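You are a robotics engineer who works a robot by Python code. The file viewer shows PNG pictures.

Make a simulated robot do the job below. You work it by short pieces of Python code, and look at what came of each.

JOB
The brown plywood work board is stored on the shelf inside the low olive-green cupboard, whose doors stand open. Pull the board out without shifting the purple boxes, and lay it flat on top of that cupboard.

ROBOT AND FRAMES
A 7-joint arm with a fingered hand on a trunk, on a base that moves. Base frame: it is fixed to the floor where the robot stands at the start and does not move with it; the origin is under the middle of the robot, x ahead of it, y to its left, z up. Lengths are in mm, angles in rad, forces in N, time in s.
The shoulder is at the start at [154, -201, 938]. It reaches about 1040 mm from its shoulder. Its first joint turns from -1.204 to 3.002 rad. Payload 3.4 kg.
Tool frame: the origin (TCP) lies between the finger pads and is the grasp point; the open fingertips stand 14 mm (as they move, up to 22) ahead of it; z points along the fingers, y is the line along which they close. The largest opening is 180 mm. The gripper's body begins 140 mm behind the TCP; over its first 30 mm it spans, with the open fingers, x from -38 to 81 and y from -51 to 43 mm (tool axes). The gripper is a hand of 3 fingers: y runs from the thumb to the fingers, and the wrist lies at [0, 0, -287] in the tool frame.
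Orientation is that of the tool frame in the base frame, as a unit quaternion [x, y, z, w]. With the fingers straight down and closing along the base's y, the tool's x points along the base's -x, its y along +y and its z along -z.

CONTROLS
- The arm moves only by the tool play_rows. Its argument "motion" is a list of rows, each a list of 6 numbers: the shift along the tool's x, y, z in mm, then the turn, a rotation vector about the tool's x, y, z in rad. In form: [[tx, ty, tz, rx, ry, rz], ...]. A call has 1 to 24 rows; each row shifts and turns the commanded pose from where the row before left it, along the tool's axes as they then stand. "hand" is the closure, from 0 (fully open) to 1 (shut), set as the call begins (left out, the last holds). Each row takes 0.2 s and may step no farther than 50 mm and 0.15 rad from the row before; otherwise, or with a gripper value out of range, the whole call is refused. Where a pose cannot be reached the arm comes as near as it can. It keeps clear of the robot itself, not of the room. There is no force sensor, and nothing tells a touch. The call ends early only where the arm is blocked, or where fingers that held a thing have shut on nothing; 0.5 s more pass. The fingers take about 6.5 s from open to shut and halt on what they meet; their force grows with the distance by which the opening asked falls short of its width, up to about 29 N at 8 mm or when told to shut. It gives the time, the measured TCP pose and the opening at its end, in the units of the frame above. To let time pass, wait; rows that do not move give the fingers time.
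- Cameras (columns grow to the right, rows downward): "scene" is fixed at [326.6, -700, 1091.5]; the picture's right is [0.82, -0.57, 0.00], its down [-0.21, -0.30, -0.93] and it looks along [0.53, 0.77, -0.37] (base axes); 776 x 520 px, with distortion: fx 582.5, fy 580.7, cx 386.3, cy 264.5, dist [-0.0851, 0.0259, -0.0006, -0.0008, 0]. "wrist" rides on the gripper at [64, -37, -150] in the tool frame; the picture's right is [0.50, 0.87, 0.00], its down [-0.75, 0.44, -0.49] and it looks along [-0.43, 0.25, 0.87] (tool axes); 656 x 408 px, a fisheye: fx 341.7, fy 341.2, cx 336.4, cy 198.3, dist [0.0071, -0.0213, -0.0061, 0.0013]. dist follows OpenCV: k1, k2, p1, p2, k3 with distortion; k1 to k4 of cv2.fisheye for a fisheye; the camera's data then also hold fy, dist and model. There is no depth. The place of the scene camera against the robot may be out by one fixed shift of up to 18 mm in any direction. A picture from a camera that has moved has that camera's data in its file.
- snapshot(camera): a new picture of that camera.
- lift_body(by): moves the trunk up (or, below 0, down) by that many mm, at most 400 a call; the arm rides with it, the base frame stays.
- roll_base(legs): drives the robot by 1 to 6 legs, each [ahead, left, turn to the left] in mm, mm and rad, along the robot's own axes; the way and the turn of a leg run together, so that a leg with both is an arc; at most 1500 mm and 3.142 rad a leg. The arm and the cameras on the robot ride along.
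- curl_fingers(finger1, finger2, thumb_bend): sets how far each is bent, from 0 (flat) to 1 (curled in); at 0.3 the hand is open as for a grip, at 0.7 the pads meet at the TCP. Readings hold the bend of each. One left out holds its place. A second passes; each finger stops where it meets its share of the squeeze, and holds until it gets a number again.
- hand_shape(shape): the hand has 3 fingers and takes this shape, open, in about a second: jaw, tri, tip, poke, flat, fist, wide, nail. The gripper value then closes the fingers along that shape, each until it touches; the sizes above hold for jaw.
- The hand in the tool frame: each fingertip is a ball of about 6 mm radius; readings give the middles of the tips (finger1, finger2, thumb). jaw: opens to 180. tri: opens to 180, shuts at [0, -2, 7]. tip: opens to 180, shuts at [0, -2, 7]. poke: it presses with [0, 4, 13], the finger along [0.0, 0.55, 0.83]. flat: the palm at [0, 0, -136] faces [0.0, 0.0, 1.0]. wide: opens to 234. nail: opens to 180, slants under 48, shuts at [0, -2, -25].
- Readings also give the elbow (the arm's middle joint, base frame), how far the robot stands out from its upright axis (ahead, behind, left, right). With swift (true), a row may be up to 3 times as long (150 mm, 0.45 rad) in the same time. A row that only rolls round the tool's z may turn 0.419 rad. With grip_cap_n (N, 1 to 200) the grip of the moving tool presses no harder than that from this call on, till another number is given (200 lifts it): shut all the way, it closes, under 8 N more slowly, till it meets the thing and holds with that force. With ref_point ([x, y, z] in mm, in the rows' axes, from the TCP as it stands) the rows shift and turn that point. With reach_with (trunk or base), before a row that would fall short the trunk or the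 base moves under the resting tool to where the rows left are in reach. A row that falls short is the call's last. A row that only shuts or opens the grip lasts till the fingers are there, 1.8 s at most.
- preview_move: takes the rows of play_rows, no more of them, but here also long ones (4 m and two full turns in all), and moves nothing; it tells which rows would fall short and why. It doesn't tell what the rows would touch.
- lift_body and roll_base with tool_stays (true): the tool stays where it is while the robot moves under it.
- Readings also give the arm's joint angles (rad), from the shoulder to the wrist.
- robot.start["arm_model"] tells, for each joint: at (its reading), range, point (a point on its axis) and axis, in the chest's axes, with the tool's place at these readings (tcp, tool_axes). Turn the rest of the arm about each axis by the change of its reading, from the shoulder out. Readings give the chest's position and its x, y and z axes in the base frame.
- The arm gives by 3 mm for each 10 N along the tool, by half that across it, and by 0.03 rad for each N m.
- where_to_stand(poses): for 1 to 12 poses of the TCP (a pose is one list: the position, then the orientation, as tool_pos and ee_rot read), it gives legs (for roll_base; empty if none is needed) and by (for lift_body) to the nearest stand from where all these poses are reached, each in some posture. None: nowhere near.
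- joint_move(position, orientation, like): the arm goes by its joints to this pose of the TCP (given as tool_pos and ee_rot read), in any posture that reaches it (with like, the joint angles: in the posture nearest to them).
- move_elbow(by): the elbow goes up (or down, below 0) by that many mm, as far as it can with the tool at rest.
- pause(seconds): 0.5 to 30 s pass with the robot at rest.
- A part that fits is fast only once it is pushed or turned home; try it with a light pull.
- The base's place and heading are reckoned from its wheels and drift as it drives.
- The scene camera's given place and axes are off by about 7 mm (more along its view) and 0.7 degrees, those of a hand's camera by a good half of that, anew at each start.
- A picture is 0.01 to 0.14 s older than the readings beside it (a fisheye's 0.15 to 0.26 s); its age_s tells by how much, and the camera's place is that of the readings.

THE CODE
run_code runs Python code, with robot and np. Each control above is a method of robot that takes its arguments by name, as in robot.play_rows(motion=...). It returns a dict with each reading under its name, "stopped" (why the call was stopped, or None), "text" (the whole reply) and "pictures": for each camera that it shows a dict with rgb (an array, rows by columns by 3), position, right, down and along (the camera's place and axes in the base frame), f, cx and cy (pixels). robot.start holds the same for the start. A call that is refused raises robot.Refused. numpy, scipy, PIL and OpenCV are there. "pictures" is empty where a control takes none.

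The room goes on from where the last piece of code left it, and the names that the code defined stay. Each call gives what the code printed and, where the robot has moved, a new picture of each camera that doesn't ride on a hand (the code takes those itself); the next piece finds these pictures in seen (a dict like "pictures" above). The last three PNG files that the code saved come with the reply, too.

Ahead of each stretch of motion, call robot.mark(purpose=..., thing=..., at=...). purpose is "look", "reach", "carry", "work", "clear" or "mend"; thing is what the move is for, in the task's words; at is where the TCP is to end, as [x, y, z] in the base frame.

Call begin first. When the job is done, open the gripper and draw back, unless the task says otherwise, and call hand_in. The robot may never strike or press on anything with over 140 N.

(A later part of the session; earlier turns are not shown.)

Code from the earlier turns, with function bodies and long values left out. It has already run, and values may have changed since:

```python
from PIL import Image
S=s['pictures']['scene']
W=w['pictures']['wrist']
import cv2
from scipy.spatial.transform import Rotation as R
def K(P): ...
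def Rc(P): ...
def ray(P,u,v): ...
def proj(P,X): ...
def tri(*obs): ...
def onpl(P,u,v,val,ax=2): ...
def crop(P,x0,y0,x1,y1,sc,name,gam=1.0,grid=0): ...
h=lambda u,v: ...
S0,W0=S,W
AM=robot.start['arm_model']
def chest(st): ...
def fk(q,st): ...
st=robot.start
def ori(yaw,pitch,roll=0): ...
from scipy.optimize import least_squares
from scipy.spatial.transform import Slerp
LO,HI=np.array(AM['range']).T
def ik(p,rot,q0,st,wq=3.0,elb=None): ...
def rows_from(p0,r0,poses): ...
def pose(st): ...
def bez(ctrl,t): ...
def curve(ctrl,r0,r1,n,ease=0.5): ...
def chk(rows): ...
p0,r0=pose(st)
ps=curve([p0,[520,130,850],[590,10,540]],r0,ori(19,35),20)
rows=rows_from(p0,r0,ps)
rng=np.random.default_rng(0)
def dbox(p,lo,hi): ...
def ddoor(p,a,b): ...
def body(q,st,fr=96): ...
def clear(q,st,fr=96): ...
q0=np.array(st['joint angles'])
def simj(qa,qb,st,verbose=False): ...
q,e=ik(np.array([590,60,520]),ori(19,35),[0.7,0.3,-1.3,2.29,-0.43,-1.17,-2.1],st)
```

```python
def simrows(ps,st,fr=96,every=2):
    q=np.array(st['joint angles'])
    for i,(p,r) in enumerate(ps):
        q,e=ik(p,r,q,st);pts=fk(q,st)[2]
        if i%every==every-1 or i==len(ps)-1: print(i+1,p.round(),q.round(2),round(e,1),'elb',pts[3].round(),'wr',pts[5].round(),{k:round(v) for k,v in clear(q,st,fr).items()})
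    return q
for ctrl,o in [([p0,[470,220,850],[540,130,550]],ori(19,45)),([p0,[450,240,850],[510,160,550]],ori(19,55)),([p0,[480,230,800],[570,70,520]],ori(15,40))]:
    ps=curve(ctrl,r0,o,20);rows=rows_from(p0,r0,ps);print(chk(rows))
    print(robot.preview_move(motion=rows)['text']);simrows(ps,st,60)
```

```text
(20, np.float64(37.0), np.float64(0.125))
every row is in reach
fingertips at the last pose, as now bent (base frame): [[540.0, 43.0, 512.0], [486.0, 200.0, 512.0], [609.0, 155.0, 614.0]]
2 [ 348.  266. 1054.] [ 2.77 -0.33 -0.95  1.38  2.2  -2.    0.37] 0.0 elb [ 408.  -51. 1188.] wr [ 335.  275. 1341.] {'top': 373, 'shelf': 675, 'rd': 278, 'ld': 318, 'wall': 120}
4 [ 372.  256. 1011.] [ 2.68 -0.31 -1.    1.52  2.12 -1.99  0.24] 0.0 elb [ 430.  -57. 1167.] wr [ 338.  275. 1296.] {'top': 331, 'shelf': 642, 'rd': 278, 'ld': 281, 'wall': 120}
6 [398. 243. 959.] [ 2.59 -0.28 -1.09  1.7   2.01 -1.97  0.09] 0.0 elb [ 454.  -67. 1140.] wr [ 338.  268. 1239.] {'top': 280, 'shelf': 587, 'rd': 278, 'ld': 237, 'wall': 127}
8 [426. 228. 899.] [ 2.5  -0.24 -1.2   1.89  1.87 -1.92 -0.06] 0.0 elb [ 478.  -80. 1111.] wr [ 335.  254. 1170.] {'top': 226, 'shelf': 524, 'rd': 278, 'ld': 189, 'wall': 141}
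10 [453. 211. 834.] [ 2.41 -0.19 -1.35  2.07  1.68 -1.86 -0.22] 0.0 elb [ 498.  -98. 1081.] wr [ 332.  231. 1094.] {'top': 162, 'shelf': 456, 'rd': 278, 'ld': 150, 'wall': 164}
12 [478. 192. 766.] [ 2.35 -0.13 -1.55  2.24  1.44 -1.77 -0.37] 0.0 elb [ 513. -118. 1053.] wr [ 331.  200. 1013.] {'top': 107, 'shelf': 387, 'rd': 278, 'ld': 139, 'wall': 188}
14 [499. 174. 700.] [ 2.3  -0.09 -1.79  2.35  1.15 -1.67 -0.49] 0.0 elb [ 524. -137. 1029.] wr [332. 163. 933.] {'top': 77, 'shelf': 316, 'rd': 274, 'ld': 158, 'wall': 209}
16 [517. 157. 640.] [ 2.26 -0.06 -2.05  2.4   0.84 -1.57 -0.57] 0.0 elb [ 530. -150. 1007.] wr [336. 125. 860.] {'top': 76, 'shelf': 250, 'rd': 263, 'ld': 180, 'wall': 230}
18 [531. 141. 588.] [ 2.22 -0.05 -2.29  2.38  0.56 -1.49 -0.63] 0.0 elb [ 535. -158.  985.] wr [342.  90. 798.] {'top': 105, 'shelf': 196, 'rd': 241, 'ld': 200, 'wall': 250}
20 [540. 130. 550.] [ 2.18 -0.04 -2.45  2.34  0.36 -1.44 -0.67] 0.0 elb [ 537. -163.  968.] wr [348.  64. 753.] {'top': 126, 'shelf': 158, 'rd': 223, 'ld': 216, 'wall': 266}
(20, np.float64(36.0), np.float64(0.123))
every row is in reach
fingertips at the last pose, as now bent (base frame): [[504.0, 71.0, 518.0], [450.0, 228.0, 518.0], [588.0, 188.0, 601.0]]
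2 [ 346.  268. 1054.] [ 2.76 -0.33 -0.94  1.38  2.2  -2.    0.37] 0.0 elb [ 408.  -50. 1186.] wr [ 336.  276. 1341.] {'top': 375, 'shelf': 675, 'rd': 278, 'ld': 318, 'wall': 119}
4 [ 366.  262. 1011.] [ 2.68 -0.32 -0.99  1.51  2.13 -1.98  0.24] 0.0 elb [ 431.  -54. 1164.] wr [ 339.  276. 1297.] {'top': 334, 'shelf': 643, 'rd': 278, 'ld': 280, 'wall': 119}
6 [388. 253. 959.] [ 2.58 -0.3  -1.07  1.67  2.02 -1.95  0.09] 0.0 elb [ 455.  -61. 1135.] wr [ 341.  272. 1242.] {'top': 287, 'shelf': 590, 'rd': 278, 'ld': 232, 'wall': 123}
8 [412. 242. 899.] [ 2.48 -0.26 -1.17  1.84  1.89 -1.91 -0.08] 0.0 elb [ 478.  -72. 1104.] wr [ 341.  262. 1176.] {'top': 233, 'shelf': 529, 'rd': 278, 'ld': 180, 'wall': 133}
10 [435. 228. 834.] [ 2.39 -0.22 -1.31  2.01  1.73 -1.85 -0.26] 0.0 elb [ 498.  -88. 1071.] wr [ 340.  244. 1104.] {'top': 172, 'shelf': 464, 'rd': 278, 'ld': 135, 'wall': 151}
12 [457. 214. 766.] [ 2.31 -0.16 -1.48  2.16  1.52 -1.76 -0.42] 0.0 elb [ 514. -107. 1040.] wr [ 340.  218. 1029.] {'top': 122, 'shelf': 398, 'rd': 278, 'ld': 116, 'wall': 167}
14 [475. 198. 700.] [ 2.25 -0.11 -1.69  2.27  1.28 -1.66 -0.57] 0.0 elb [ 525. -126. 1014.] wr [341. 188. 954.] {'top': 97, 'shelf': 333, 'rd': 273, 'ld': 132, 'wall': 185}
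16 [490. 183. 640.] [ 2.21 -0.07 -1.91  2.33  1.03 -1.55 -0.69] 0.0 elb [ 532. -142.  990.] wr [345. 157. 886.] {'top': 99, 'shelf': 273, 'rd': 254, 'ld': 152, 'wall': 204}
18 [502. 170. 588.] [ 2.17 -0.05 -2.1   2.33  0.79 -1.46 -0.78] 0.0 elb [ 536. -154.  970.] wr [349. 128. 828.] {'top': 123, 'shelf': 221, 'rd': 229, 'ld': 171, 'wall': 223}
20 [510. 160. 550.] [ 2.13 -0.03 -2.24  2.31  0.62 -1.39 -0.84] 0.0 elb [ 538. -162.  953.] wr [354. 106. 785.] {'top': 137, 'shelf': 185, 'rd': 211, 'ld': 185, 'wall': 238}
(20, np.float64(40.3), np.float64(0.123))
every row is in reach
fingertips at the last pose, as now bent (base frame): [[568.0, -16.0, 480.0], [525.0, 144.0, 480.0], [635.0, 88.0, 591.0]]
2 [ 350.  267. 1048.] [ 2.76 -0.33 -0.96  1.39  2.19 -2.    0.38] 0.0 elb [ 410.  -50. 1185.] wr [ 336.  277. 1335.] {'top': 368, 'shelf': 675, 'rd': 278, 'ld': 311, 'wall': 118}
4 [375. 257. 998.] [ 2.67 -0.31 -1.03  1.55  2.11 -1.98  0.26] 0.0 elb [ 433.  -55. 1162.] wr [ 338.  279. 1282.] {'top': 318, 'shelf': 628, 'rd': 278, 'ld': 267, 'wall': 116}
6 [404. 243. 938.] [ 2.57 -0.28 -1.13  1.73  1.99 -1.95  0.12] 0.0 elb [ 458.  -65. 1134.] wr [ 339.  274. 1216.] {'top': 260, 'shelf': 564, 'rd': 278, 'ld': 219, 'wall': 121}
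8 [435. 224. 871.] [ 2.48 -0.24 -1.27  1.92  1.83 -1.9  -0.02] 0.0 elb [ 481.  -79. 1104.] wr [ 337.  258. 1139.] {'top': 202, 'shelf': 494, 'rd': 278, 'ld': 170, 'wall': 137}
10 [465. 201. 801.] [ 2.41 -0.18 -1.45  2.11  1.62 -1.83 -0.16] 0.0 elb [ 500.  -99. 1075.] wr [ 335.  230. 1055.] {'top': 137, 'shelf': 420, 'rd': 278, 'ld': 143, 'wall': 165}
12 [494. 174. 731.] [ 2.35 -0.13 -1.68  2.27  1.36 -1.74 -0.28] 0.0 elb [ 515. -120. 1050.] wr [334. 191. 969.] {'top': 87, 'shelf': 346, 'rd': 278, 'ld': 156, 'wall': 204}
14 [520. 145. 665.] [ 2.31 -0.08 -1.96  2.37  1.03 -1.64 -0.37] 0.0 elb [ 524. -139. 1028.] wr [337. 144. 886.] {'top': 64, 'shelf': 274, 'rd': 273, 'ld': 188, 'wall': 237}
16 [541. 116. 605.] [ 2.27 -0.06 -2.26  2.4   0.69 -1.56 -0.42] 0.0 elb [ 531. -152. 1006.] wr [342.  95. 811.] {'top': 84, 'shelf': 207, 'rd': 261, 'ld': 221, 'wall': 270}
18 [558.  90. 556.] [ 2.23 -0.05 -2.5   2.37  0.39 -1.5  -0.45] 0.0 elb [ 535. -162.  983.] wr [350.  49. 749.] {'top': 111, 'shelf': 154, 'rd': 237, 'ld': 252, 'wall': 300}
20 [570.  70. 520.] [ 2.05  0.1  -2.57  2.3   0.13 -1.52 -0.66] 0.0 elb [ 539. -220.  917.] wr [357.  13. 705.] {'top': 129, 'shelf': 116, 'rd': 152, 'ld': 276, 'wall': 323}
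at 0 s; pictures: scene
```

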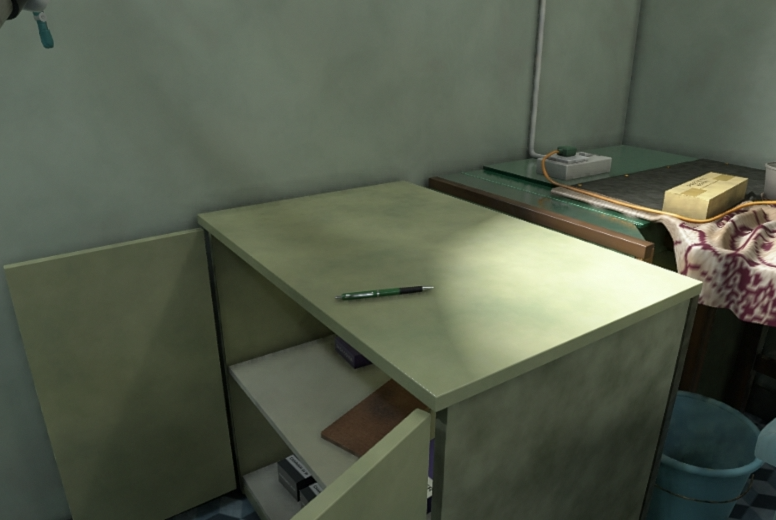

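```python
ps=curve([p0,[480,240,830],[560,130,530]],r0,ori(19,36),21);rows=rows_from(p0,r0,ps);print(chk(rows))
pv=robot.preview_move(motion=rows)['text'];print(pv);simrows(ps,st,60,3)
def show(st): print(st['stopped'],{k:st[k] for k in ('clock','tool_pos','ee_rot','opening','bend','fingertips','joint angles','elbow','chest position','robot x, y, heading','trunk travel left (down, up)','stands out')})
def wsnap(name='w.png',gam=.75):
    P=robot.snapshot(camera='wrist')['pictures']['wrist'];crop(P,0,0,656,408,2,name,gam,50);return P
if pv.startswith('every'):
    robot.mark(purpose='reach',thing='brown plywood work board',at=[560,130,530])
    st=robot.play_rows(motion=rows,hand=0.6);show(st)
    W1=wsnap();st1=st
```

```text
(21, np.float64(36.7), np.float64(0.122))
every row is in reach
fingertips at the last pose, as now bent (base frame): [[567.0, 45.0, 488.0], [513.0, 202.0, 488.0], [619.0, 151.0, 605.0]]
3 [ 360.  266. 1033.] [ 2.74 -0.33 -0.98  1.43  2.16 -2.    0.32] 0.0 elb [ 414.  -49. 1180.] wr [ 334.  281. 1319.] {'top': 352, 'shelf': 665, 'rd': 278, 'ld': 297, 'wall': 114}
6 [399. 252. 958.] [ 2.62 -0.31 -1.11  1.66  2.   -1.96  0.12] 0.0 elb [ 445.  -56. 1146.] wr [ 332.  282. 1236.] {'top': 278, 'shelf': 586, 'rd': 278, 'ld': 234, 'wall': 113}
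9 [442. 233. 867.] [ 2.5  -0.26 -1.3   1.93  1.77 -1.89 -0.09] 0.0 elb [ 476.  -72. 1108.] wr [ 324.  264. 1128.] {'top': 196, 'shelf': 490, 'rd': 278, 'ld': 161, 'wall': 131}
12 [483. 207. 769.] [ 2.42 -0.2  -1.59  2.19  1.44 -1.76 -0.26] 0.0 elb [ 499.  -91. 1073.] wr [ 318.  222. 1004.] {'top': 108, 'shelf': 386, 'rd': 278, 'ld': 125, 'wall': 173}
15 [517. 179. 673.] [ 2.36 -0.18 -1.99  2.34  0.99 -1.62 -0.36] 0.0 elb [ 512. -103. 1044.] wr [319. 164. 880.] {'top': 64, 'shelf': 277, 'rd': 278, 'ld': 154, 'wall': 204}
18 [543. 151. 589.] [ 2.3  -0.2  -2.39  2.34  0.54 -1.53 -0.39] 0.0 elb [ 520. -101. 1010.] wr [328. 102. 773.] {'top': 95, 'shelf': 186, 'rd': 276, 'ld': 189, 'wall': 238}
21 [560. 130. 530.] [ 2.08 -0.09 -2.57  2.24  0.17 -1.55 -0.59] 0.0 elb [ 536. -149.  928.] wr [340.  54. 699.] {'top': 136, 'shelf': 125, 'rd': 198, 'ld': 217, 'wall': 265}
None {'clock': 5.3, 'tool_pos': [561.4, 131.3, 530.3], 'ee_rot': [0.727, -0.516, 0.263, -0.369], 'opening': 70.7, 'bend': [0.54, 0.54, 0.54], 'fingertips': [[36.4, 21.3, 8.3], [-37.1, 20.6, 7.7], [0.0, -41.6, 8.3]], 'joint angles': [2.023, -0.031, -2.508, 2.243, 0.147, -1.59, -0.686], 'elbow': [538.2, -170.4, 905.2], 'chest position': [141.6, -2.1, 945.8], 'robot x, y, heading': [0.6, 2.2, -0.0], 'trunk travel left (down, up)': [-54.0, 489.0], 'stands out': [616.0, 255.0, 236.0, 271.0]}
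at 5 s; pictures: scene, w.png
```

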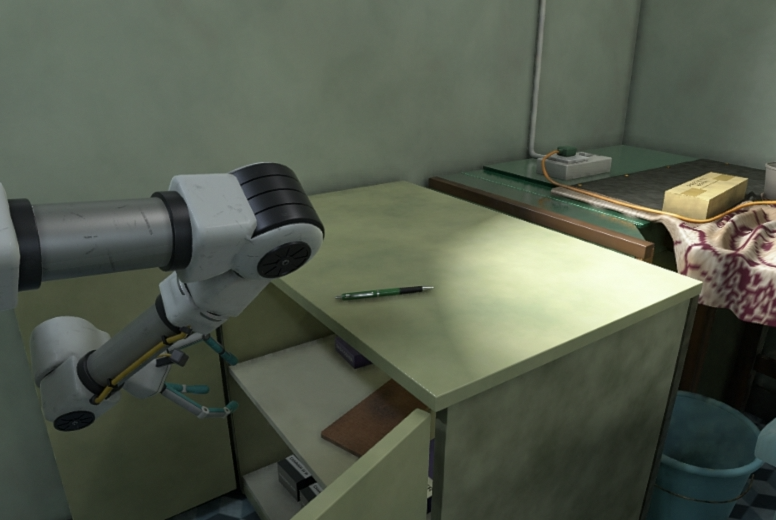

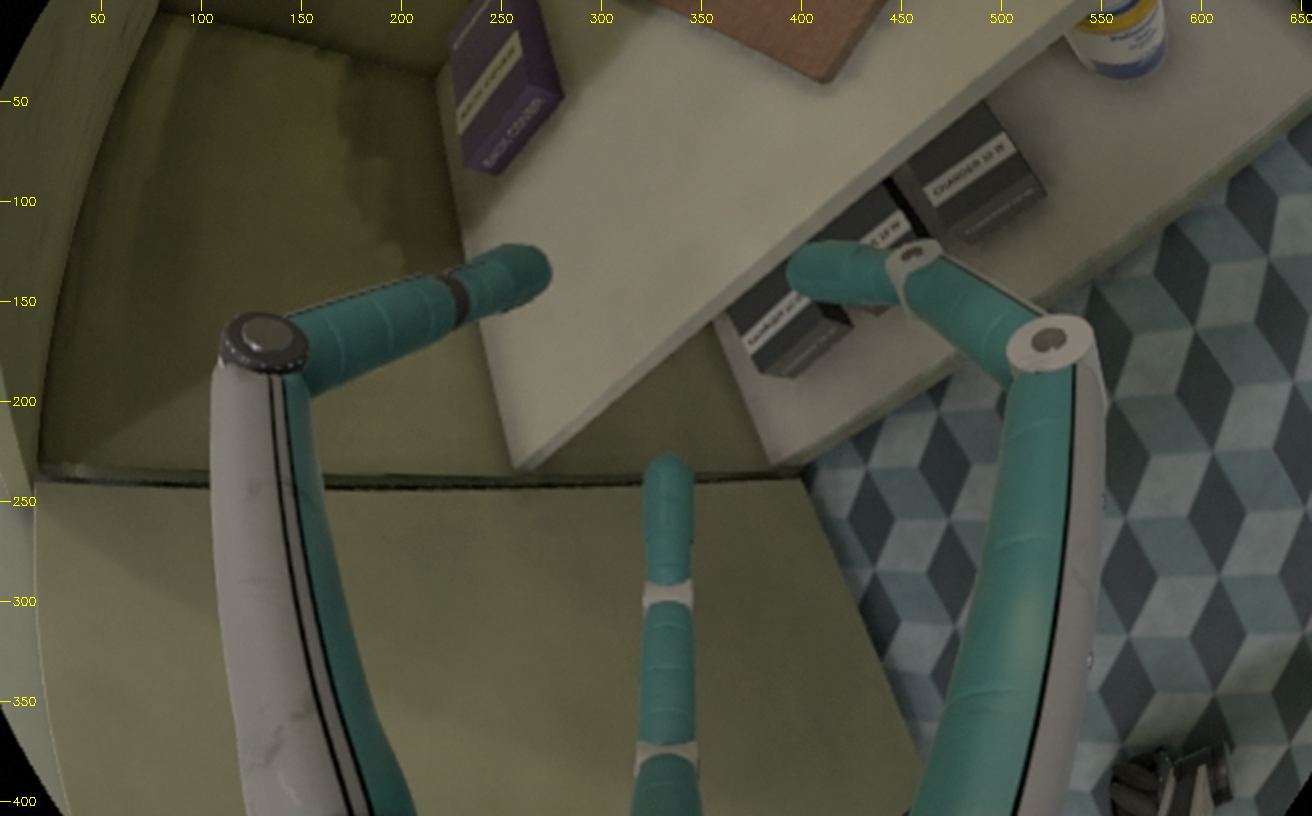

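```python
def body(q,st,fr=42):
    t,Rm,pts=fk(q,st);B=[];r=[]
    for a,b,rad in((pts[1],pts[3],60),(pts[3],pts[5],55),(pts[5],t-140*Rm[:,2],55)):
        for s in np.linspace(0,1,7):B.append(a+(b-a)*s);r.append(rad)
    B.append(pts[3]);r.append(80);B.append(pts[5]);r.append(75)
    for d in([.866,.5],[-.866,.5],[0,-1]):
        for rr,z in((fr,7),(85,-55)):B.append(t+Rm@[d[0]*rr,d[1]*rr,z]);r.append(10)
    B.append(t+Rm@[64,-37,-150]);r.append(25)
    return np.array(B),np.array(r)
q1=np.array(st['joint angles'])
for p,yw,pt in [([640,20,490],0,33),([680,40,480],0,33),([660,40,490],-5,33)]:
    for like in ([0.36,0.0,-0.6,2.0,-0.7,-1.0,-2.5],[0.5,0.2,-0.9,2.0,-0.7,-1.17,-2.2],[0.8,0.3,-1.3,2.0,-0.7,-1.17,-1.9]):
        q,e=ik(np.array(p),ori(yw,pt),like,st);print(p,yw,pt,q.round(2),round(e,1),fk(q,st)[2][3].round(),simj(q1,q,st))
q,e=ik(np.array([640,20,490]),ori(0,33),[0.5,0.2,-0.9,2.0,-0.7,-1.17,-2.2],st);simj(q1,q,st,True)
print(tri((W0,209,148.5),(W1,411,40)),tri((W0,320,183.5),(W1,257.5,233)),tri((W0,330.7,261.2),(W1,16,250)))
```

```text
[640, 20, 490] 0 33 [ 0.25 -0.09 -0.71  1.91 -0.85 -1.   -2.38] 0.0 [  94. -147.  560.] (312, {'top': -10, 'shelf': 48, 'rd': 96, 'ld': -10, 'wall': 1})
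[640, 20, 490] 0 33 [ 0.44  0.14 -0.93  1.92 -0.76 -1.21 -2.13] 0.0 [ 161. -231.  553.] (222, {'top': -9, 'shelf': 48, 'rd': 75, 'ld': -4, 'wall': 50})
[640, 20, 490] 0 33 [ 0.69  0.32 -1.21  1.95 -0.63 -1.39 -1.86] 0.0 [ 245. -296.  574.] (139, {'top': 46, 'shelf': 48, 'rd': 47, 'ld': 55, 'wall': 107})
[680, 40, 480] 0 33 [ 0.35 -0.14 -0.69  1.78 -0.83 -0.98 -2.36] 0.0 [ 133. -129.  559.] (319, {'top': -10, 'shelf': 24, 'rd': 101, 'ld': -10, 'wall': -10})
[680, 40, 480] 0 33 [ 0.52  0.08 -0.92  1.79 -0.73 -1.17 -2.11] 0.0 [ 194. -209.  554.] (229, {'top': -10, 'shelf': 24, 'rd': 80, 'ld': -10, 'wall': 39})
[680, 40, 480] 0 33 [ 0.75  0.26 -1.19  1.82 -0.59 -1.34 -1.86] 0.0 [ 271. -272.  576.] (149, {'top': 32, 'shelf': 24, 'rd': 54, 'ld': 44, 'wall': 95})
[660, 40, 490] -5 33 [ 0.31 -0.17 -0.72  1.78 -0.95 -1.05 -2.28] 0.0 [ 119. -115.  563.] (324, {'top': -5, 'shelf': 35, 'rd': 103, 'ld': -9, 'wall': -11})
[660, 40, 490] -5 33 [ 0.49  0.04 -0.93  1.8  -0.82 -1.26 -2.07] 0.0 [ 182. -190.  553.] (236, {'top': -10, 'shelf': 35, 'rd': 86, 'ld': -10, 'wall': 36})
[660, 40, 490] -5 33 [ 0.72  0.2  -1.19  1.83 -0.65 -1.45 -1.84] 0.0 [ 259. -251.  569.] (157, {'top': 27, 'shelf': 35, 'rd': 63, 'ld': 39, 'wall': 90})
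[559. 131. 534.] [ 0.77  0.26 -0.59] elb [ 538. -172.  904.] wr [338.  55. 702.]
[524. 185. 538.] [ 0.71  0.37 -0.6 ] elb [ 533. -174.  863.] wr [321.  79. 711.]
[498. 231. 553.] [ 0.66  0.46 -0.59] elb [ 523. -176.  824.] wr [308.  99. 723.]
[483. 268. 574.] [ 0.63  0.53 -0.57] elb [ 509. -179.  785.] wr [302. 115. 736.]
[478. 295. 597.] [ 0.62  0.59 -0.53] elb [ 491. -181.  749.] wr [301. 127. 749.]
[484. 312. 621.] [ 0.62  0.62 -0.49] elb [ 470. -185.  715.] wr [306. 135. 760.]
[500. 317. 640.] [ 0.64  0.62 -0.45] elb [ 445. -188.  683.] wr [315. 138. 768.]
[523. 312. 652.] [ 0.68  0.61 -0.42] elb [ 417. -192.  654.] wr [328. 138. 772.]
[550. 296. 655.] [ 0.72  0.57 -0.4 ] elb [ 386. -197.  629.] wr [343. 132. 770.]
[579. 270. 649.] [ 0.76  0.51 -0.4 ] elb [ 353. -201.  606.] wr [359. 123. 762.]
[605. 234. 632.] [ 0.8   0.43 -0.41] elb [ 317. -207.  588.] wr [374. 110. 749.]
[627. 190. 606.] [ 0.84  0.34 -0.43] elb [ 280. -212.  573.] wr [387.  93. 730.]
[642. 139. 572.] [ 0.85  0.23 -0.47] elb [ 241. -218.  562.] wr [397.  72. 706.]
[646.  82. 533.] [ 0.85  0.12 -0.51] elb [ 201. -225.  555.] wr [401.  48. 678.]
[640.  20. 490.] [ 0.84  0.   -0.54] elb [ 161. -231.  553.] wr [399.  20. 646.]
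(array([719.406,  92.773, 390.136]), [0.0, 0.0]) (array([665.53 , 413.59 , 386.151]), [1.2, 1.2]) (array([649.501, 444.158, 718.04 ]), [0.8, 0.8])
at 5 s; pictures: none, as the robot has not moved
```

```python
p1,r1=pose(st)
t1,Rm1,_=fk(q1,st)
q=q1.copy()
for k in range(14):
    qq=q.copy();qq[0]-=.15;qq[2]+=.15
    q,e=ik(t1,R.from_matrix(Rm1),qq,st);print(q.round(2),round(e,1),fk(q,st)[2][3].round(),{k:round(v) for k,v in clear(q,st,42).items()})
def clear(q,st,fr=42):
    B,r=body(q,st,fr)
    return dict(top=(dbox(B,[638,-322,712],[1160,440,750])-r).min(),shelf=(dbox(B,[657,-300,375],[1160,420,400])-r).min(),rd=(ddoor(B,[635,-300],[305,-432])-r).min(),ld=(ddoor(B,[635,420],[288,395])-r).min(),wall=(450-B[:,1]-r).min())
for p,yw,pt in [([640,20,490],0,33),([650,20,480],5,33)]:
    for like in ([0.8,0.3,-1.3,2.0,-0.7,-1.17,-1.9],[0.9,0.4,-1.4,2.0,-0.6,-1.4,-1.7]):
        q,e=ik(np.array(p),ori(yw,pt),like,st);print(p,yw,pt,q.round(2),round(e,1),fk(q,st)[2][3].round(),simj(q1,q,st))
S1=robot.snapshot(camera='scene')['pictures']['scene']
tips=p1+r1.apply(st['fingertips']);print(proj(S1,tips),proj(W1,tips))
print(proj(S0,p0+r0.apply(robot.start['fingertips'])),proj(W0,p0+r0.apply(robot.start['fingertips'])))
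crop(S1,130,310,270,430,9,'a.png',.7,10);crop(S0,0,0,100,70,9,'b.png',.7,10)
```

```text
[ 1.97  0.02 -2.47  2.24  0.11 -1.61 -0.76] 0.0 [ 537. -190.  883.] {'top': 87, 'shelf': 135, 'rd': 120, 'ld': 210, 'wall': 262}
[ 1.9   0.07 -2.42  2.23  0.08 -1.63 -0.85] 0.0 [ 533. -208.  861.] {'top': 72, 'shelf': 135, 'rd': 93, 'ld': 210, 'wall': 262}
[ 1.84  0.11 -2.37  2.22  0.04 -1.64 -0.93] 0.0 [ 527. -224.  837.] {'top': 61, 'shelf': 135, 'rd': 67, 'ld': 210, 'wall': 262}
[ 1.77  0.16 -2.31  2.21 -0.01 -1.65 -1.01] 0.0 [ 518. -240.  813.] {'top': 55, 'shelf': 135, 'rd': 42, 'ld': 210, 'wall': 262}
[ 1.69  0.2  -2.25  2.21 -0.05 -1.65 -1.1 ] 0.0 [ 507. -254.  788.] {'top': 56, 'shelf': 135, 'rd': 19, 'ld': 210, 'wall': 262}
[ 1.62  0.23 -2.18  2.2  -0.1  -1.66 -1.19] 0.0 [ 493. -267.  763.] {'top': 65, 'shelf': 135, 'rd': 1, 'ld': 210, 'wall': 262}
[ 1.53  0.27 -2.11  2.19 -0.14 -1.65 -1.28] 0.0 [ 477. -277.  738.] {'top': 81, 'shelf': 135, 'rd': -10, 'ld': 210, 'wall': 262}
[ 1.45  0.29 -2.04  2.18 -0.19 -1.65 -1.37] 0.0 [ 458. -286.  714.] {'top': 100, 'shelf': 135, 'rd': -11, 'ld': 210, 'wall': 262}
[ 1.36  0.31 -1.96  2.17 -0.24 -1.64 -1.47] 0.0 [ 438. -292.  691.] {'top': 104, 'shelf': 135, 'rd': -9, 'ld': 210, 'wall': 262}
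[ 1.27  0.32 -1.87  2.16 -0.28 -1.62 -1.56] 0.0 [ 415. -296.  668.] {'top': 104, 'shelf': 135, 'rd': -5, 'ld': 210, 'wall': 262}
[ 1.17  0.33 -1.79  2.15 -0.33 -1.6  -1.65] 0.0 [ 391. -297.  647.] {'top': 104, 'shelf': 135, 'rd': 3, 'ld': 210, 'wall': 262}
[ 1.08  0.33 -1.71  2.14 -0.37 -1.58 -1.74] 0.0 [ 365. -297.  628.] {'top': 104, 'shelf': 135, 'rd': 14, 'ld': 210, 'wall': 262}
[ 0.99  0.32 -1.62  2.13 -0.42 -1.55 -1.83] 0.0 [ 338. -293.  610.] {'top': 104, 'shelf': 135, 'rd': 27, 'ld': 210, 'wall': 262}
[ 0.89  0.3  -1.54  2.13 -0.46 -1.52 -1.92] 0.0 [ 310. -287.  594.] {'top': 104, 'shelf': 135, 'rd': 43, 'ld': 210, 'wall': 262}
[640, 20, 490] 0 33 [ 0.69  0.32 -1.21  1.95 -0.63 -1.39 -1.86] 0.0 [ 245. -296.  574.] (139, {'top': 39, 'shelf': 62, 'rd': 47, 'ld': 92, 'wall': 146})
[640, 20, 490] 0 33 [ 0.85  0.39 -1.39  1.96 -0.54 -1.48 -1.71] 0.0 [ 296. -321.  598.] (97, {'top': 53, 'shelf': 62, 'rd': 16, 'ld': 122, 'wall': 175})
[650, 20, 480] 5 33 [ 0.71  0.39 -1.22  1.94 -0.58 -1.29 -1.87] 0.0 [ 253. -320.  583.] (129, {'top': 47, 'shelf': 49, 'rd': 32, 'ld': 99, 'wall': 153})
[650, 20, 480] 5 33 [ 0.87  0.45 -1.4   1.96 -0.51 -1.36 -1.71] 0.0 [ 300. -343.  609.] (91, {'top': 53, 'shelf': 49, 'rd': -5, 'ld': 127, 'wall': 180})
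[[234.399 415.531]
 [206.294 399.558]
 [234.139 372.608]] [[412.048 134.767]
 [337.048 239.739]
 [265.752 135.023]]
[[-89.446  57.306]
 [ 44.696  53.605]
 [-18.264  56.749]] [[503.776  84.327]
 [336.433 300.364]
 [168.725  84.909]]
at 5 s; pictures: a.png, b.png
```

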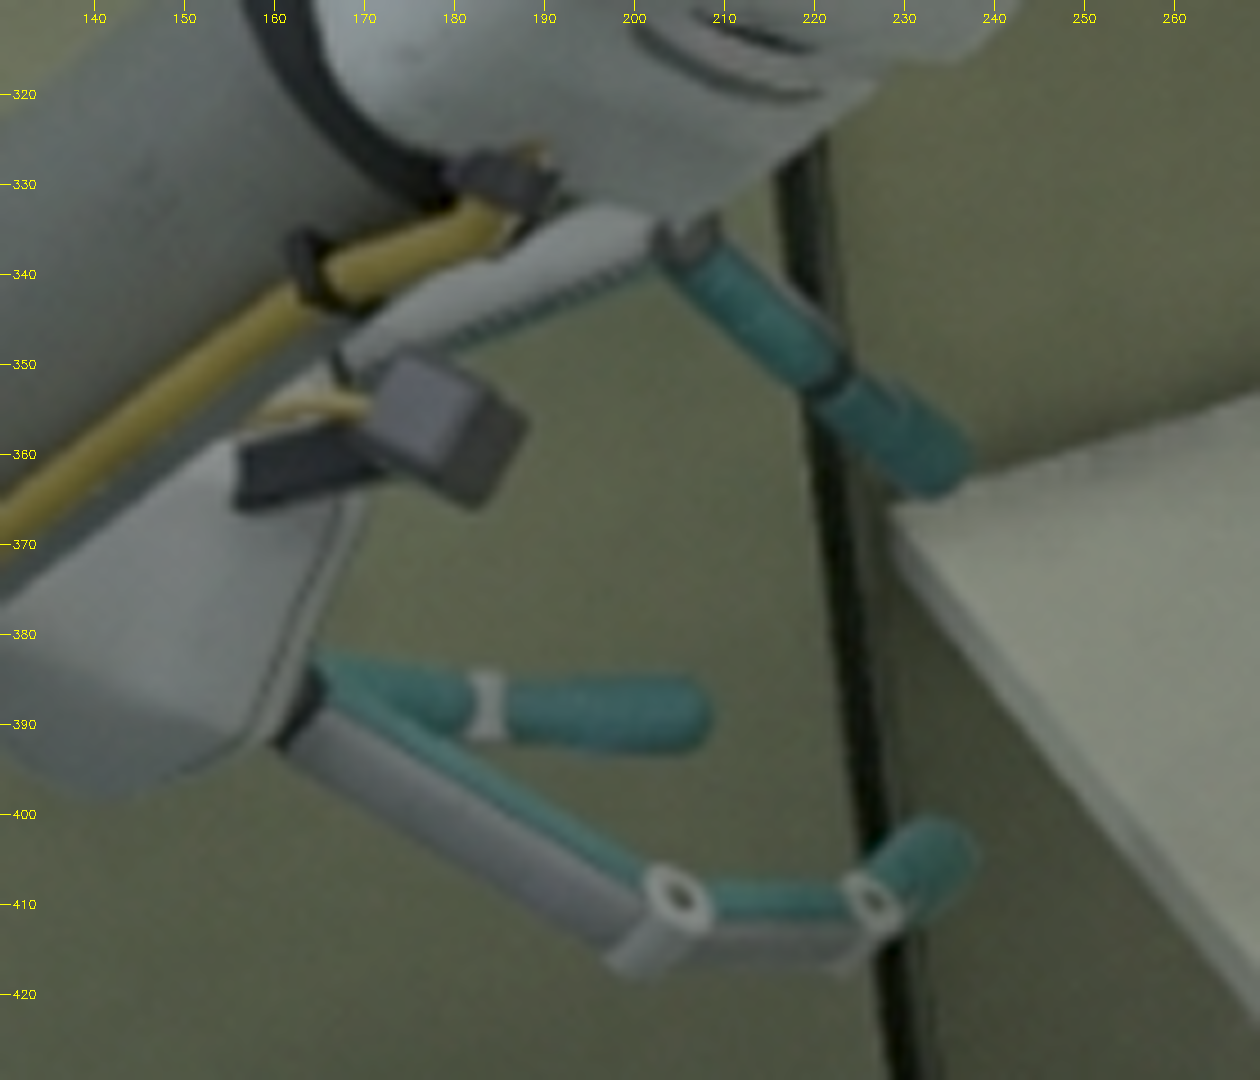

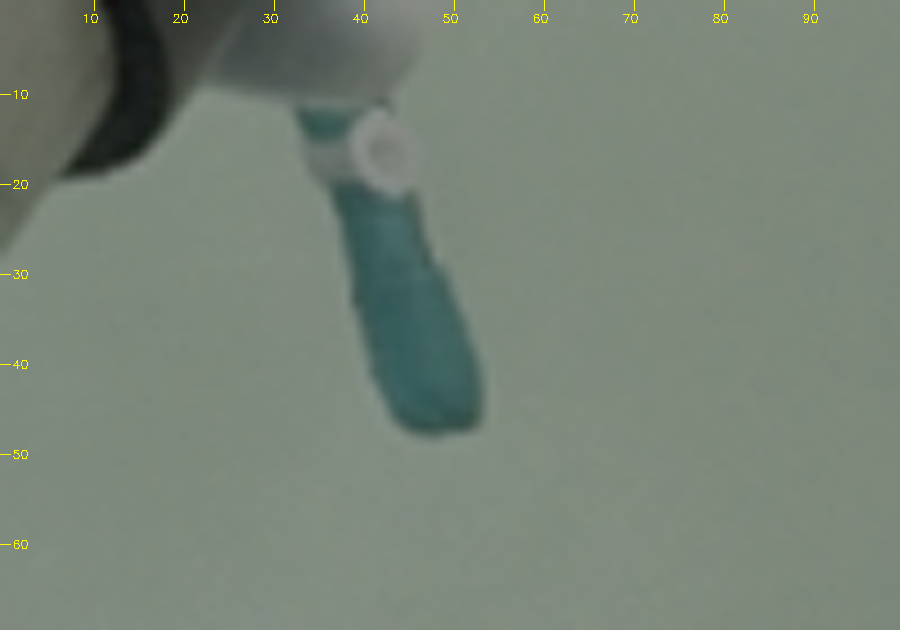

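```python
def tiles(items,name,half=14,sc=10,gam=.6,cols=5):
    ims=[]
    for P,u,v,lab in items:
        n=2*half*sc
        M=np.array([[1/sc,0,u-half],[0,1/sc,v-half]])
        im=cv2.warpAffine(P['rgb'],M,(n,n),flags=cv2.INTER_CUBIC|cv2.WARP_INVERSE_MAP).astype(float)
        lo,hi=np.percentile(im,[.5,99.5]);im=(255*np.clip((im-lo)/(hi-lo),0,1)**.8).astype(np.uint8)
        c=half*sc
        for k in range(-10,11,5):
            cv2.circle(im,(c+k*sc,c),1,(255,0,0),-1);cv2.circle(im,(c,c+k*sc),1,(255,0,0),-1)
        cv2.circle(im,(c,c),5,(255,0,0),1)
        cv2.putText(im,f'{lab} {u:.1f},{v:.1f}',(3,14),0,.5,(255,255,0));ims.append(im)
    while len(ims)%cols: ims.append(np.zeros_like(ims[0]))
    Image.fromarray(np.vstack([np.hstack(ims[i:i+cols]) for i in range(0,len(ims),cols)])).save(name)
tiles([(S0,198,215,'S tFL'),(S0,436,398,'S tFR'),(S0,406,181,'S tBL'),(S0,702,282,'S tBR'),(S0,321,432,'S bFL'),(S0,229,366,'S shFL'),(S0,243,476,'S loFL'),(S0,355,368,'S pur'),
(W0,331,261,'W0 tFL'),(W0,18,102,'W0 tFR'),(W0,243,378,'W0 tBL'),(W0,22,260,'W0 tBR'),(W0,209,148.5,'W0 bFL'),(W0,172.5,142.5,'W0 bFR'),(W0,320,183.5,'W0 shFL'),(W0,324,143,'W0 loFL'),
(W1,411,40,'W1 bFL'),(W1,257.5,233,'W1 shFL'),(W1,386,232,'W1 loFL'),(W1,281.5,48,'W1 pur')],'a.png')
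```

```text
at 5 s; pictures: a.png
```

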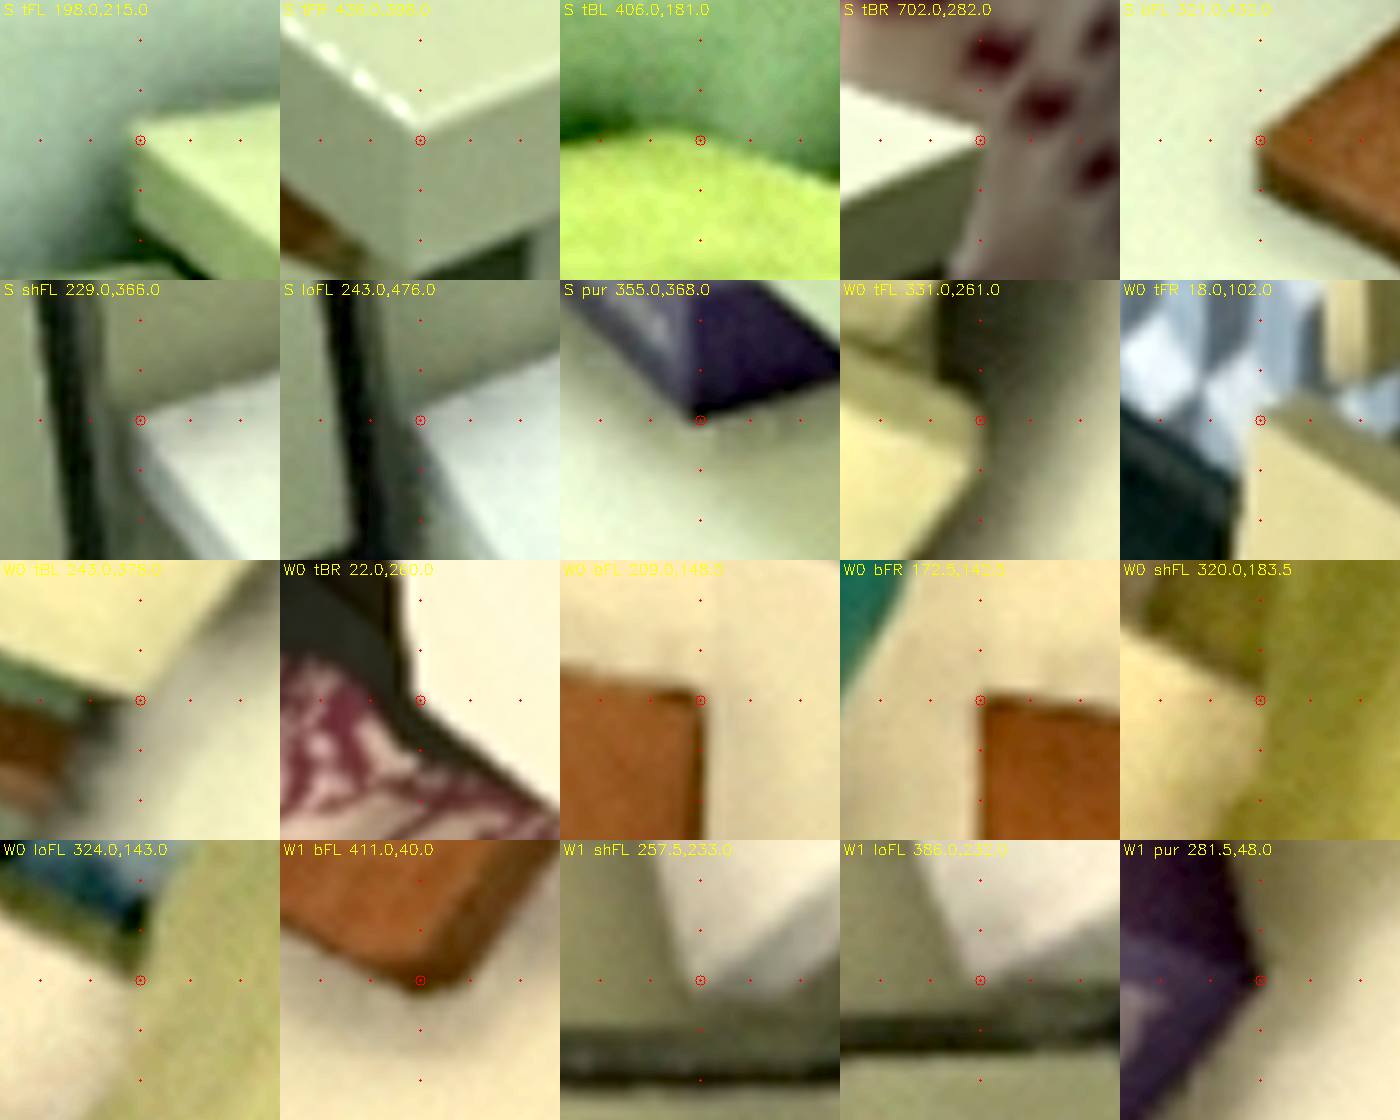

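```python
CAM={'S':S0,'W0':W0,'W1':W1}
OBS={'tFL':{'S':(197.3,214),'W0':(331,263.7)},'tFR':{'S':(435.7,397),'W0':(17,102)},'tBL':{'S':(405,180.3),'W0':(243,378.5)},'tBR':{'S':(703,281.5),'W0':(21.3,260.3)},
'bFL':{'S':(320.7,432.3),'W0':(209.3,149),'W1':(410.3,41.3)},'shFL':{'S':(229,366),'W1':(257,234.7)},'loFL':{'S':(242.7,475.3),'W1':(385.5,233.2)},'pur':{'S':(354.5,368.5),'W1':(282,48)},
'f1k':{'S':(205,409.3),'W1':(524.3,170.3)},'f1d':{'S':(226.7,409.7),'W1':(456,127)},'thk':{'S':(205.8,336),'W1':(133,167)}}
FIX=[('S',tips[0],(233.5,404.7),1.5),('S',tips[1],(204.7,389),1.5),('S',tips[2],(233,360.5),1.5),('S',(p0+r0.apply(robot.start['fingertips']))[1],(48,43),1.5)]
def adj(P,d):
    Q=dict(P);M=Rc(P);Q['position']=P['position']+M@d[:3];M=M@R.from_rotvec(d[3:6]).as_matrix();Q['right'],Q['down'],Q['along']=M.T;return Q
def BA(same=(),verbose=True):
    names=list(OBS);wn=[c for c in CAM if c!='S']
    X0=np.concatenate([tri(*[(CAM[c],*uv) for c,uv in OBS[n].items()])[0] for n in names])
    nc=12+6*len(wn)
    def cams(x):
        C={'S':adj(CAM['S'],x[:6])}
        for i,c in enumerate(wn): C[c]=adj(CAM[c],x[6:12]+x[12+6*i:18+6*i])
        return C
    def f(x):
        C=cams(x);X=dict(zip(names,x[nc:].reshape(-1,3)));r=[]
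        for n in names:
            for c,uv in OBS[n].items(): r+=list((proj(C[c],X[n])[0]-uv)/(1.5 if n[:2] in('f1','th') else .6))
        for c,p,uv,s in FIX: r+=list((proj(C[c],p)[0]-uv)/s)
        for a,b,ax in same: r.append((X[a][ax]-X[b][ax])/.5)
        r+=list(x[:3]/10)+list(x[3:6]/.009)+list(x[6:9]/3)+list(x[9:12]/.005)
        for i in range(len(wn)): r+=list(x[12+6*i:15+6*i]/1)+list(x[15+6*i:18+6*i]/.003)
        return np.array(r)
    r=least_squares(f,np.r_[np.zeros(nc),X0],x_scale='jac');sd=np.sqrt(np.diag(np.linalg.inv(r.jac.T@r.jac)))
    X=dict(zip(names,r.x[nc:].reshape(-1,3)))
    if verbose:
        print('cost',r.cost,'S',r.x[:6],'W',r.x[6:12])
        for n,s in zip(names,sd[nc:].reshape(-1,3)): print(n,X[n].round(1),s.round(1))
    return cams(r.x),X,r.x
SAME=[('tFL','tFR',2),('tFL','tBL',2),('tFL','tBR',2),('shFL','pur',2)]
C,X,xs=BA(SAME)
for n in('f1k','f1d','thk'): print(n,r1.inv().apply(X[n]-p1))
print('Rdoor',[onpl(C['S'],*uv,X['tFR'][2]-24).round() for uv in((417,408),(290,519))],[onpl(C['W0'],*uv,X['tFR'][2]-24).round() for uv in((29,98),(30,0))])
print('bFR',onpl(C['W0'],172.7,143,X['bFL'][2]))
```

```text
cost 7.67620578242436 S [ 5.575 13.503 -2.467 -0.004 -0.004 -0.004] W [ 0.15   1.427 -3.357  0.     0.002 -0.001]
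tFL [643.  443.5 736. ] [1.9 2.7 1.9]
tFR [ 648.1 -326.5  735.7] [2.9 2.7 1.9]
tBL [1167.8  446.7  735.9] [4.3 4.1 2. ]
tBR [1167.4 -325.9  736.1] [5.1 3.4 2. ]
bFL [724.2  94.  383.1] [2.2 2.1 3. ]
shFL [666.3 423.5 379.8] [2.4 5.2 3.8]
loFL [668.3 429.   55.7] [3.5 7.8 9. ]
pur [898.  257.3 379.8] [3.9 3.8 3.7]
f1k [510.4  49.8 548.4] [1.7 2.  3.6]
f1d [548.6  68.8 521.4] [2.2 2.3 4. ]
thk [544.4 118.9 632.6] [3.4 5.3 2.5]
f1k [ 60.206  29.66  -71.212]
f1d [ 54.757  26.541 -21.098]
thk [  6.308 -70.73  -76.561]
Rdoor [array([ 641., -305.,  712.]), array([ 463., -370.,  712.])] [array([ 640., -305.,  712.]), array([ 435., -385.,  712.])]
bFR [761.303 -15.495 383.053]
at 5 s; pictures: none, as the robot has not moved
```

```python
def clear(q,st,fr=42):
    B,r=body(q,st,fr)
    t,Rm,_=fk(q,st);B=np.vstack([B,t-350*Rm[:,2]]);r=np.r_[r,55]
    return dict(top=(dbox(B,[643,-327,711],[1168,447,737])-r).min(),shelf=(dbox(B,[666,-305,357],[1160,425,377])-r).min(),rd=(ddoor(B,[644,-313],[305,-445])-r).min(),ld=(ddoor(B,[640,432],[288,400])-r).min(),wall=(455-B[:,1]-r).min())
tp=np.array([650,25,465.]);tr=ori(2,33)
q,e=ik(tp,tr,[0.78,0.33,-1.28,1.95,-0.6,-1.4,-1.8],st);print(q,e,simj(q1,q,st,True))
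dev,cl=simj(q1,q,st)
if min(cl.values())>30:
    robot.mark(purpose='reach',thing='brown plywood work board',at=tp.tolist())
    st=robot.joint_move(position=tp.tolist(),orientation=tr.as_quat().tolist(),like=q.tolist());show(st)
    W2=wsnap();st2=st
```

```text
[559. 131. 534.] [ 0.77  0.26 -0.59] elb [ 538. -172.  904.] wr [338.  55. 702.]
[542. 165. 535.] [ 0.73  0.33 -0.6 ] elb [ 534. -181.  872.] wr [331.  71. 706.]
[531. 194. 541.] [ 0.71  0.38 -0.59] elb [ 528. -190.  839.] wr [327.  84. 711.]
[526. 217. 549.] [ 0.69  0.42 -0.58] elb [ 518. -199.  808.] wr [327.  95. 716.]
[527. 233. 557.] [ 0.69  0.45 -0.57] elb [ 506. -208.  778.] wr [329. 103. 720.]
[534. 242. 565.] [ 0.69  0.47 -0.55] elb [ 491. -217.  749.] wr [335. 108. 723.]
[546. 244. 570.] [ 0.71  0.47 -0.53] elb [ 474. -227.  721.] wr [343. 110. 723.]
[561. 239. 572.] [ 0.73  0.45 -0.52] elb [ 454. -237.  696.] wr [352. 109. 721.]
[579. 226. 570.] [ 0.75  0.42 -0.51] elb [ 432. -247.  673.] wr [363. 105. 716.]
[597. 207. 562.] [ 0.77  0.38 -0.5 ] elb [ 408. -257.  651.] wr [374.  97. 707.]
[614. 182. 550.] [ 0.8   0.33 -0.51] elb [ 382. -268.  633.] wr [385.  87. 696.]
[629. 150. 534.] [ 0.82  0.27 -0.51] elb [ 355. -279.  617.] wr [394.  74. 681.]
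[641. 113. 513.] [ 0.83  0.19 -0.52] elb [ 327. -290.  603.] wr [402.  57. 663.]
[648.  71. 490.] [ 0.84  0.11 -0.53] elb [ 298. -301.  593.] wr [407.  38. 643.]
[650.  25. 465.] [ 0.84  0.03 -0.54] elb [ 267. -312.  585.] wr [409.  17. 621.]
[ 0.757  0.367 -1.291  1.881 -0.592 -1.336 -1.768] 0.005327217513314946 (119, {'top': 56, 'shelf': 60, 'rd': 47, 'ld': 110, 'wall': 161})
None {'clock': 8.8, 'tool_pos': [650.1, 25.1, 464.8], 'ee_rot': [0.634, -0.609, 0.331, -0.343], 'opening': 70.7, 'bend': [0.54, 0.54, 0.54], 'fingertips': [[36.4, 21.3, 8.3], [-37.1, 20.6, 7.7], [0.0, -41.6, 8.3]], 'joint angles': [0.749, 0.367, -1.283, 1.89, -0.6, -1.337, -1.78], 'elbow': [263.7, -308.6, 589.2], 'chest position': [140.3, -1.3, 945.9], 'robot x, y, heading': [0.6, 2.2, -0.0], 'trunk travel left (down, up)': [-54.0, 489.0], 'stands out': [688.0, 255.0, 236.0, 381.0]}
at 9 s; pictures: scene, w.png
```

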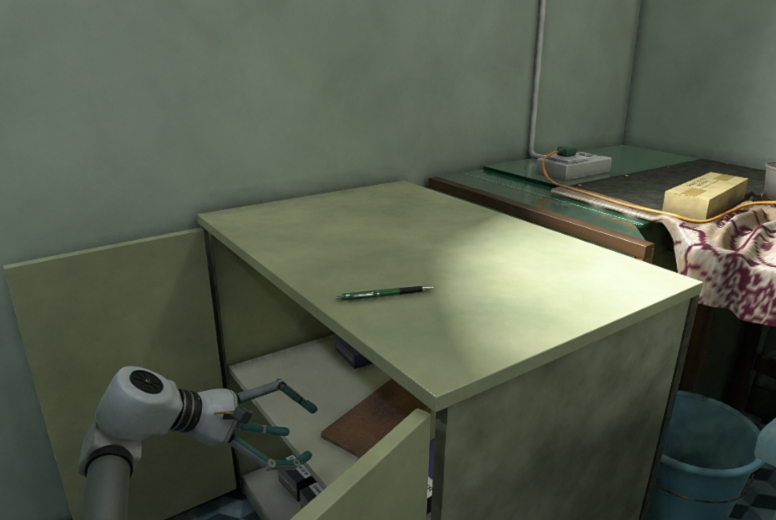

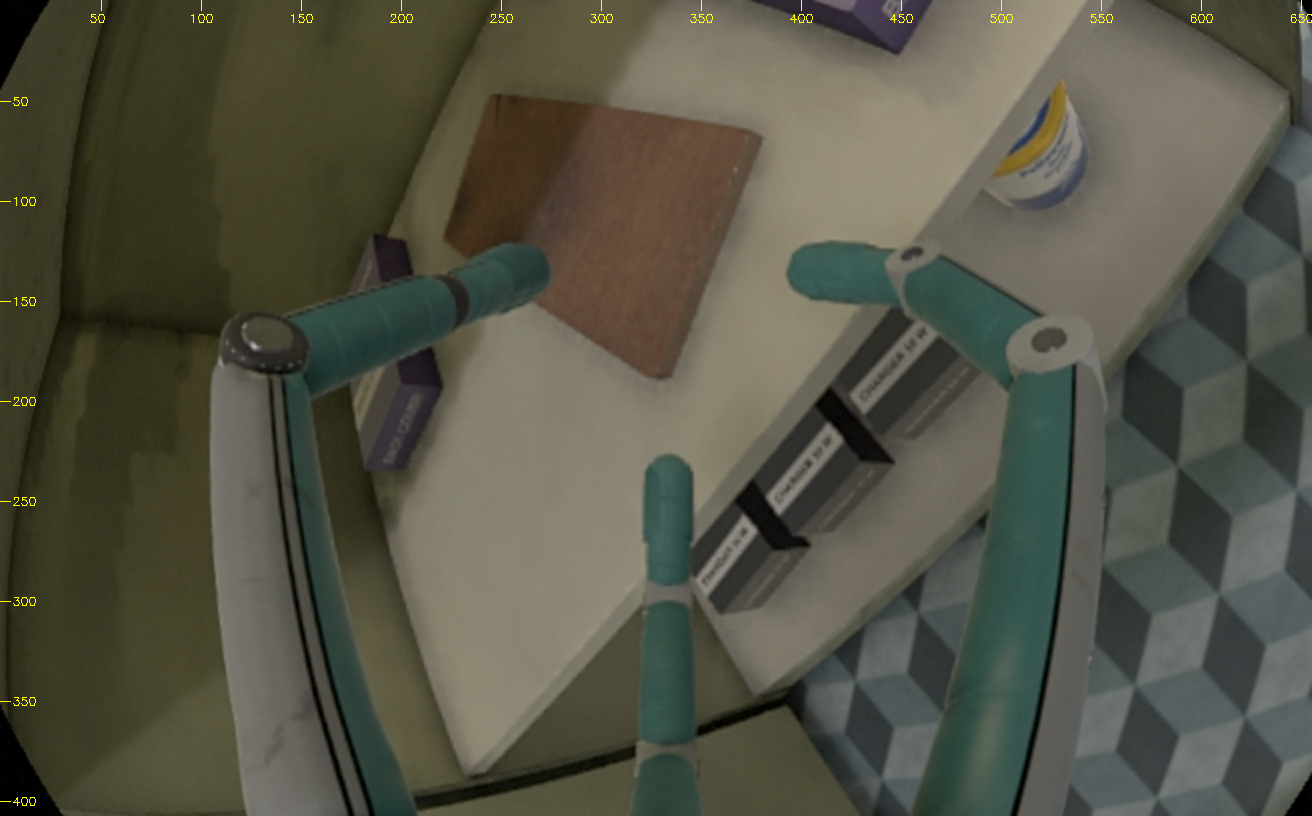

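```python
S2=seen['scene'];p2,r2=pose(st);tips2=p2+r2.apply(st['fingertips']);pj=proj(C['S'],tips2)
tiles([(W2,329,188,'bFL'),(W2,374,65,'bFR'),(W2,247,47,'bBR'),(W2,221,118,'bBL'),(W2,233,387,'shFL'),(W2,378,348,'loFL'),(W2,220.5,193,'pur'),(W2,450,26,'purR'),(W2,201,235,'pur2'),(W1,249,87,'W1 pur2'),
(W2,202,192,'pur3'),(W1,267,44,'W1 pur3'),(W2,182,234,'pur4'),(W1,232,81,'W1 pur4'),(S2,354,355,'S pur3')]+[(S2,*p,'tip') for p in pj]+[(W2,446,230,'chg'),(W1,441,156,'W1 chg')],'a.png')
```

```text
at 9 s; pictures: a.png
```

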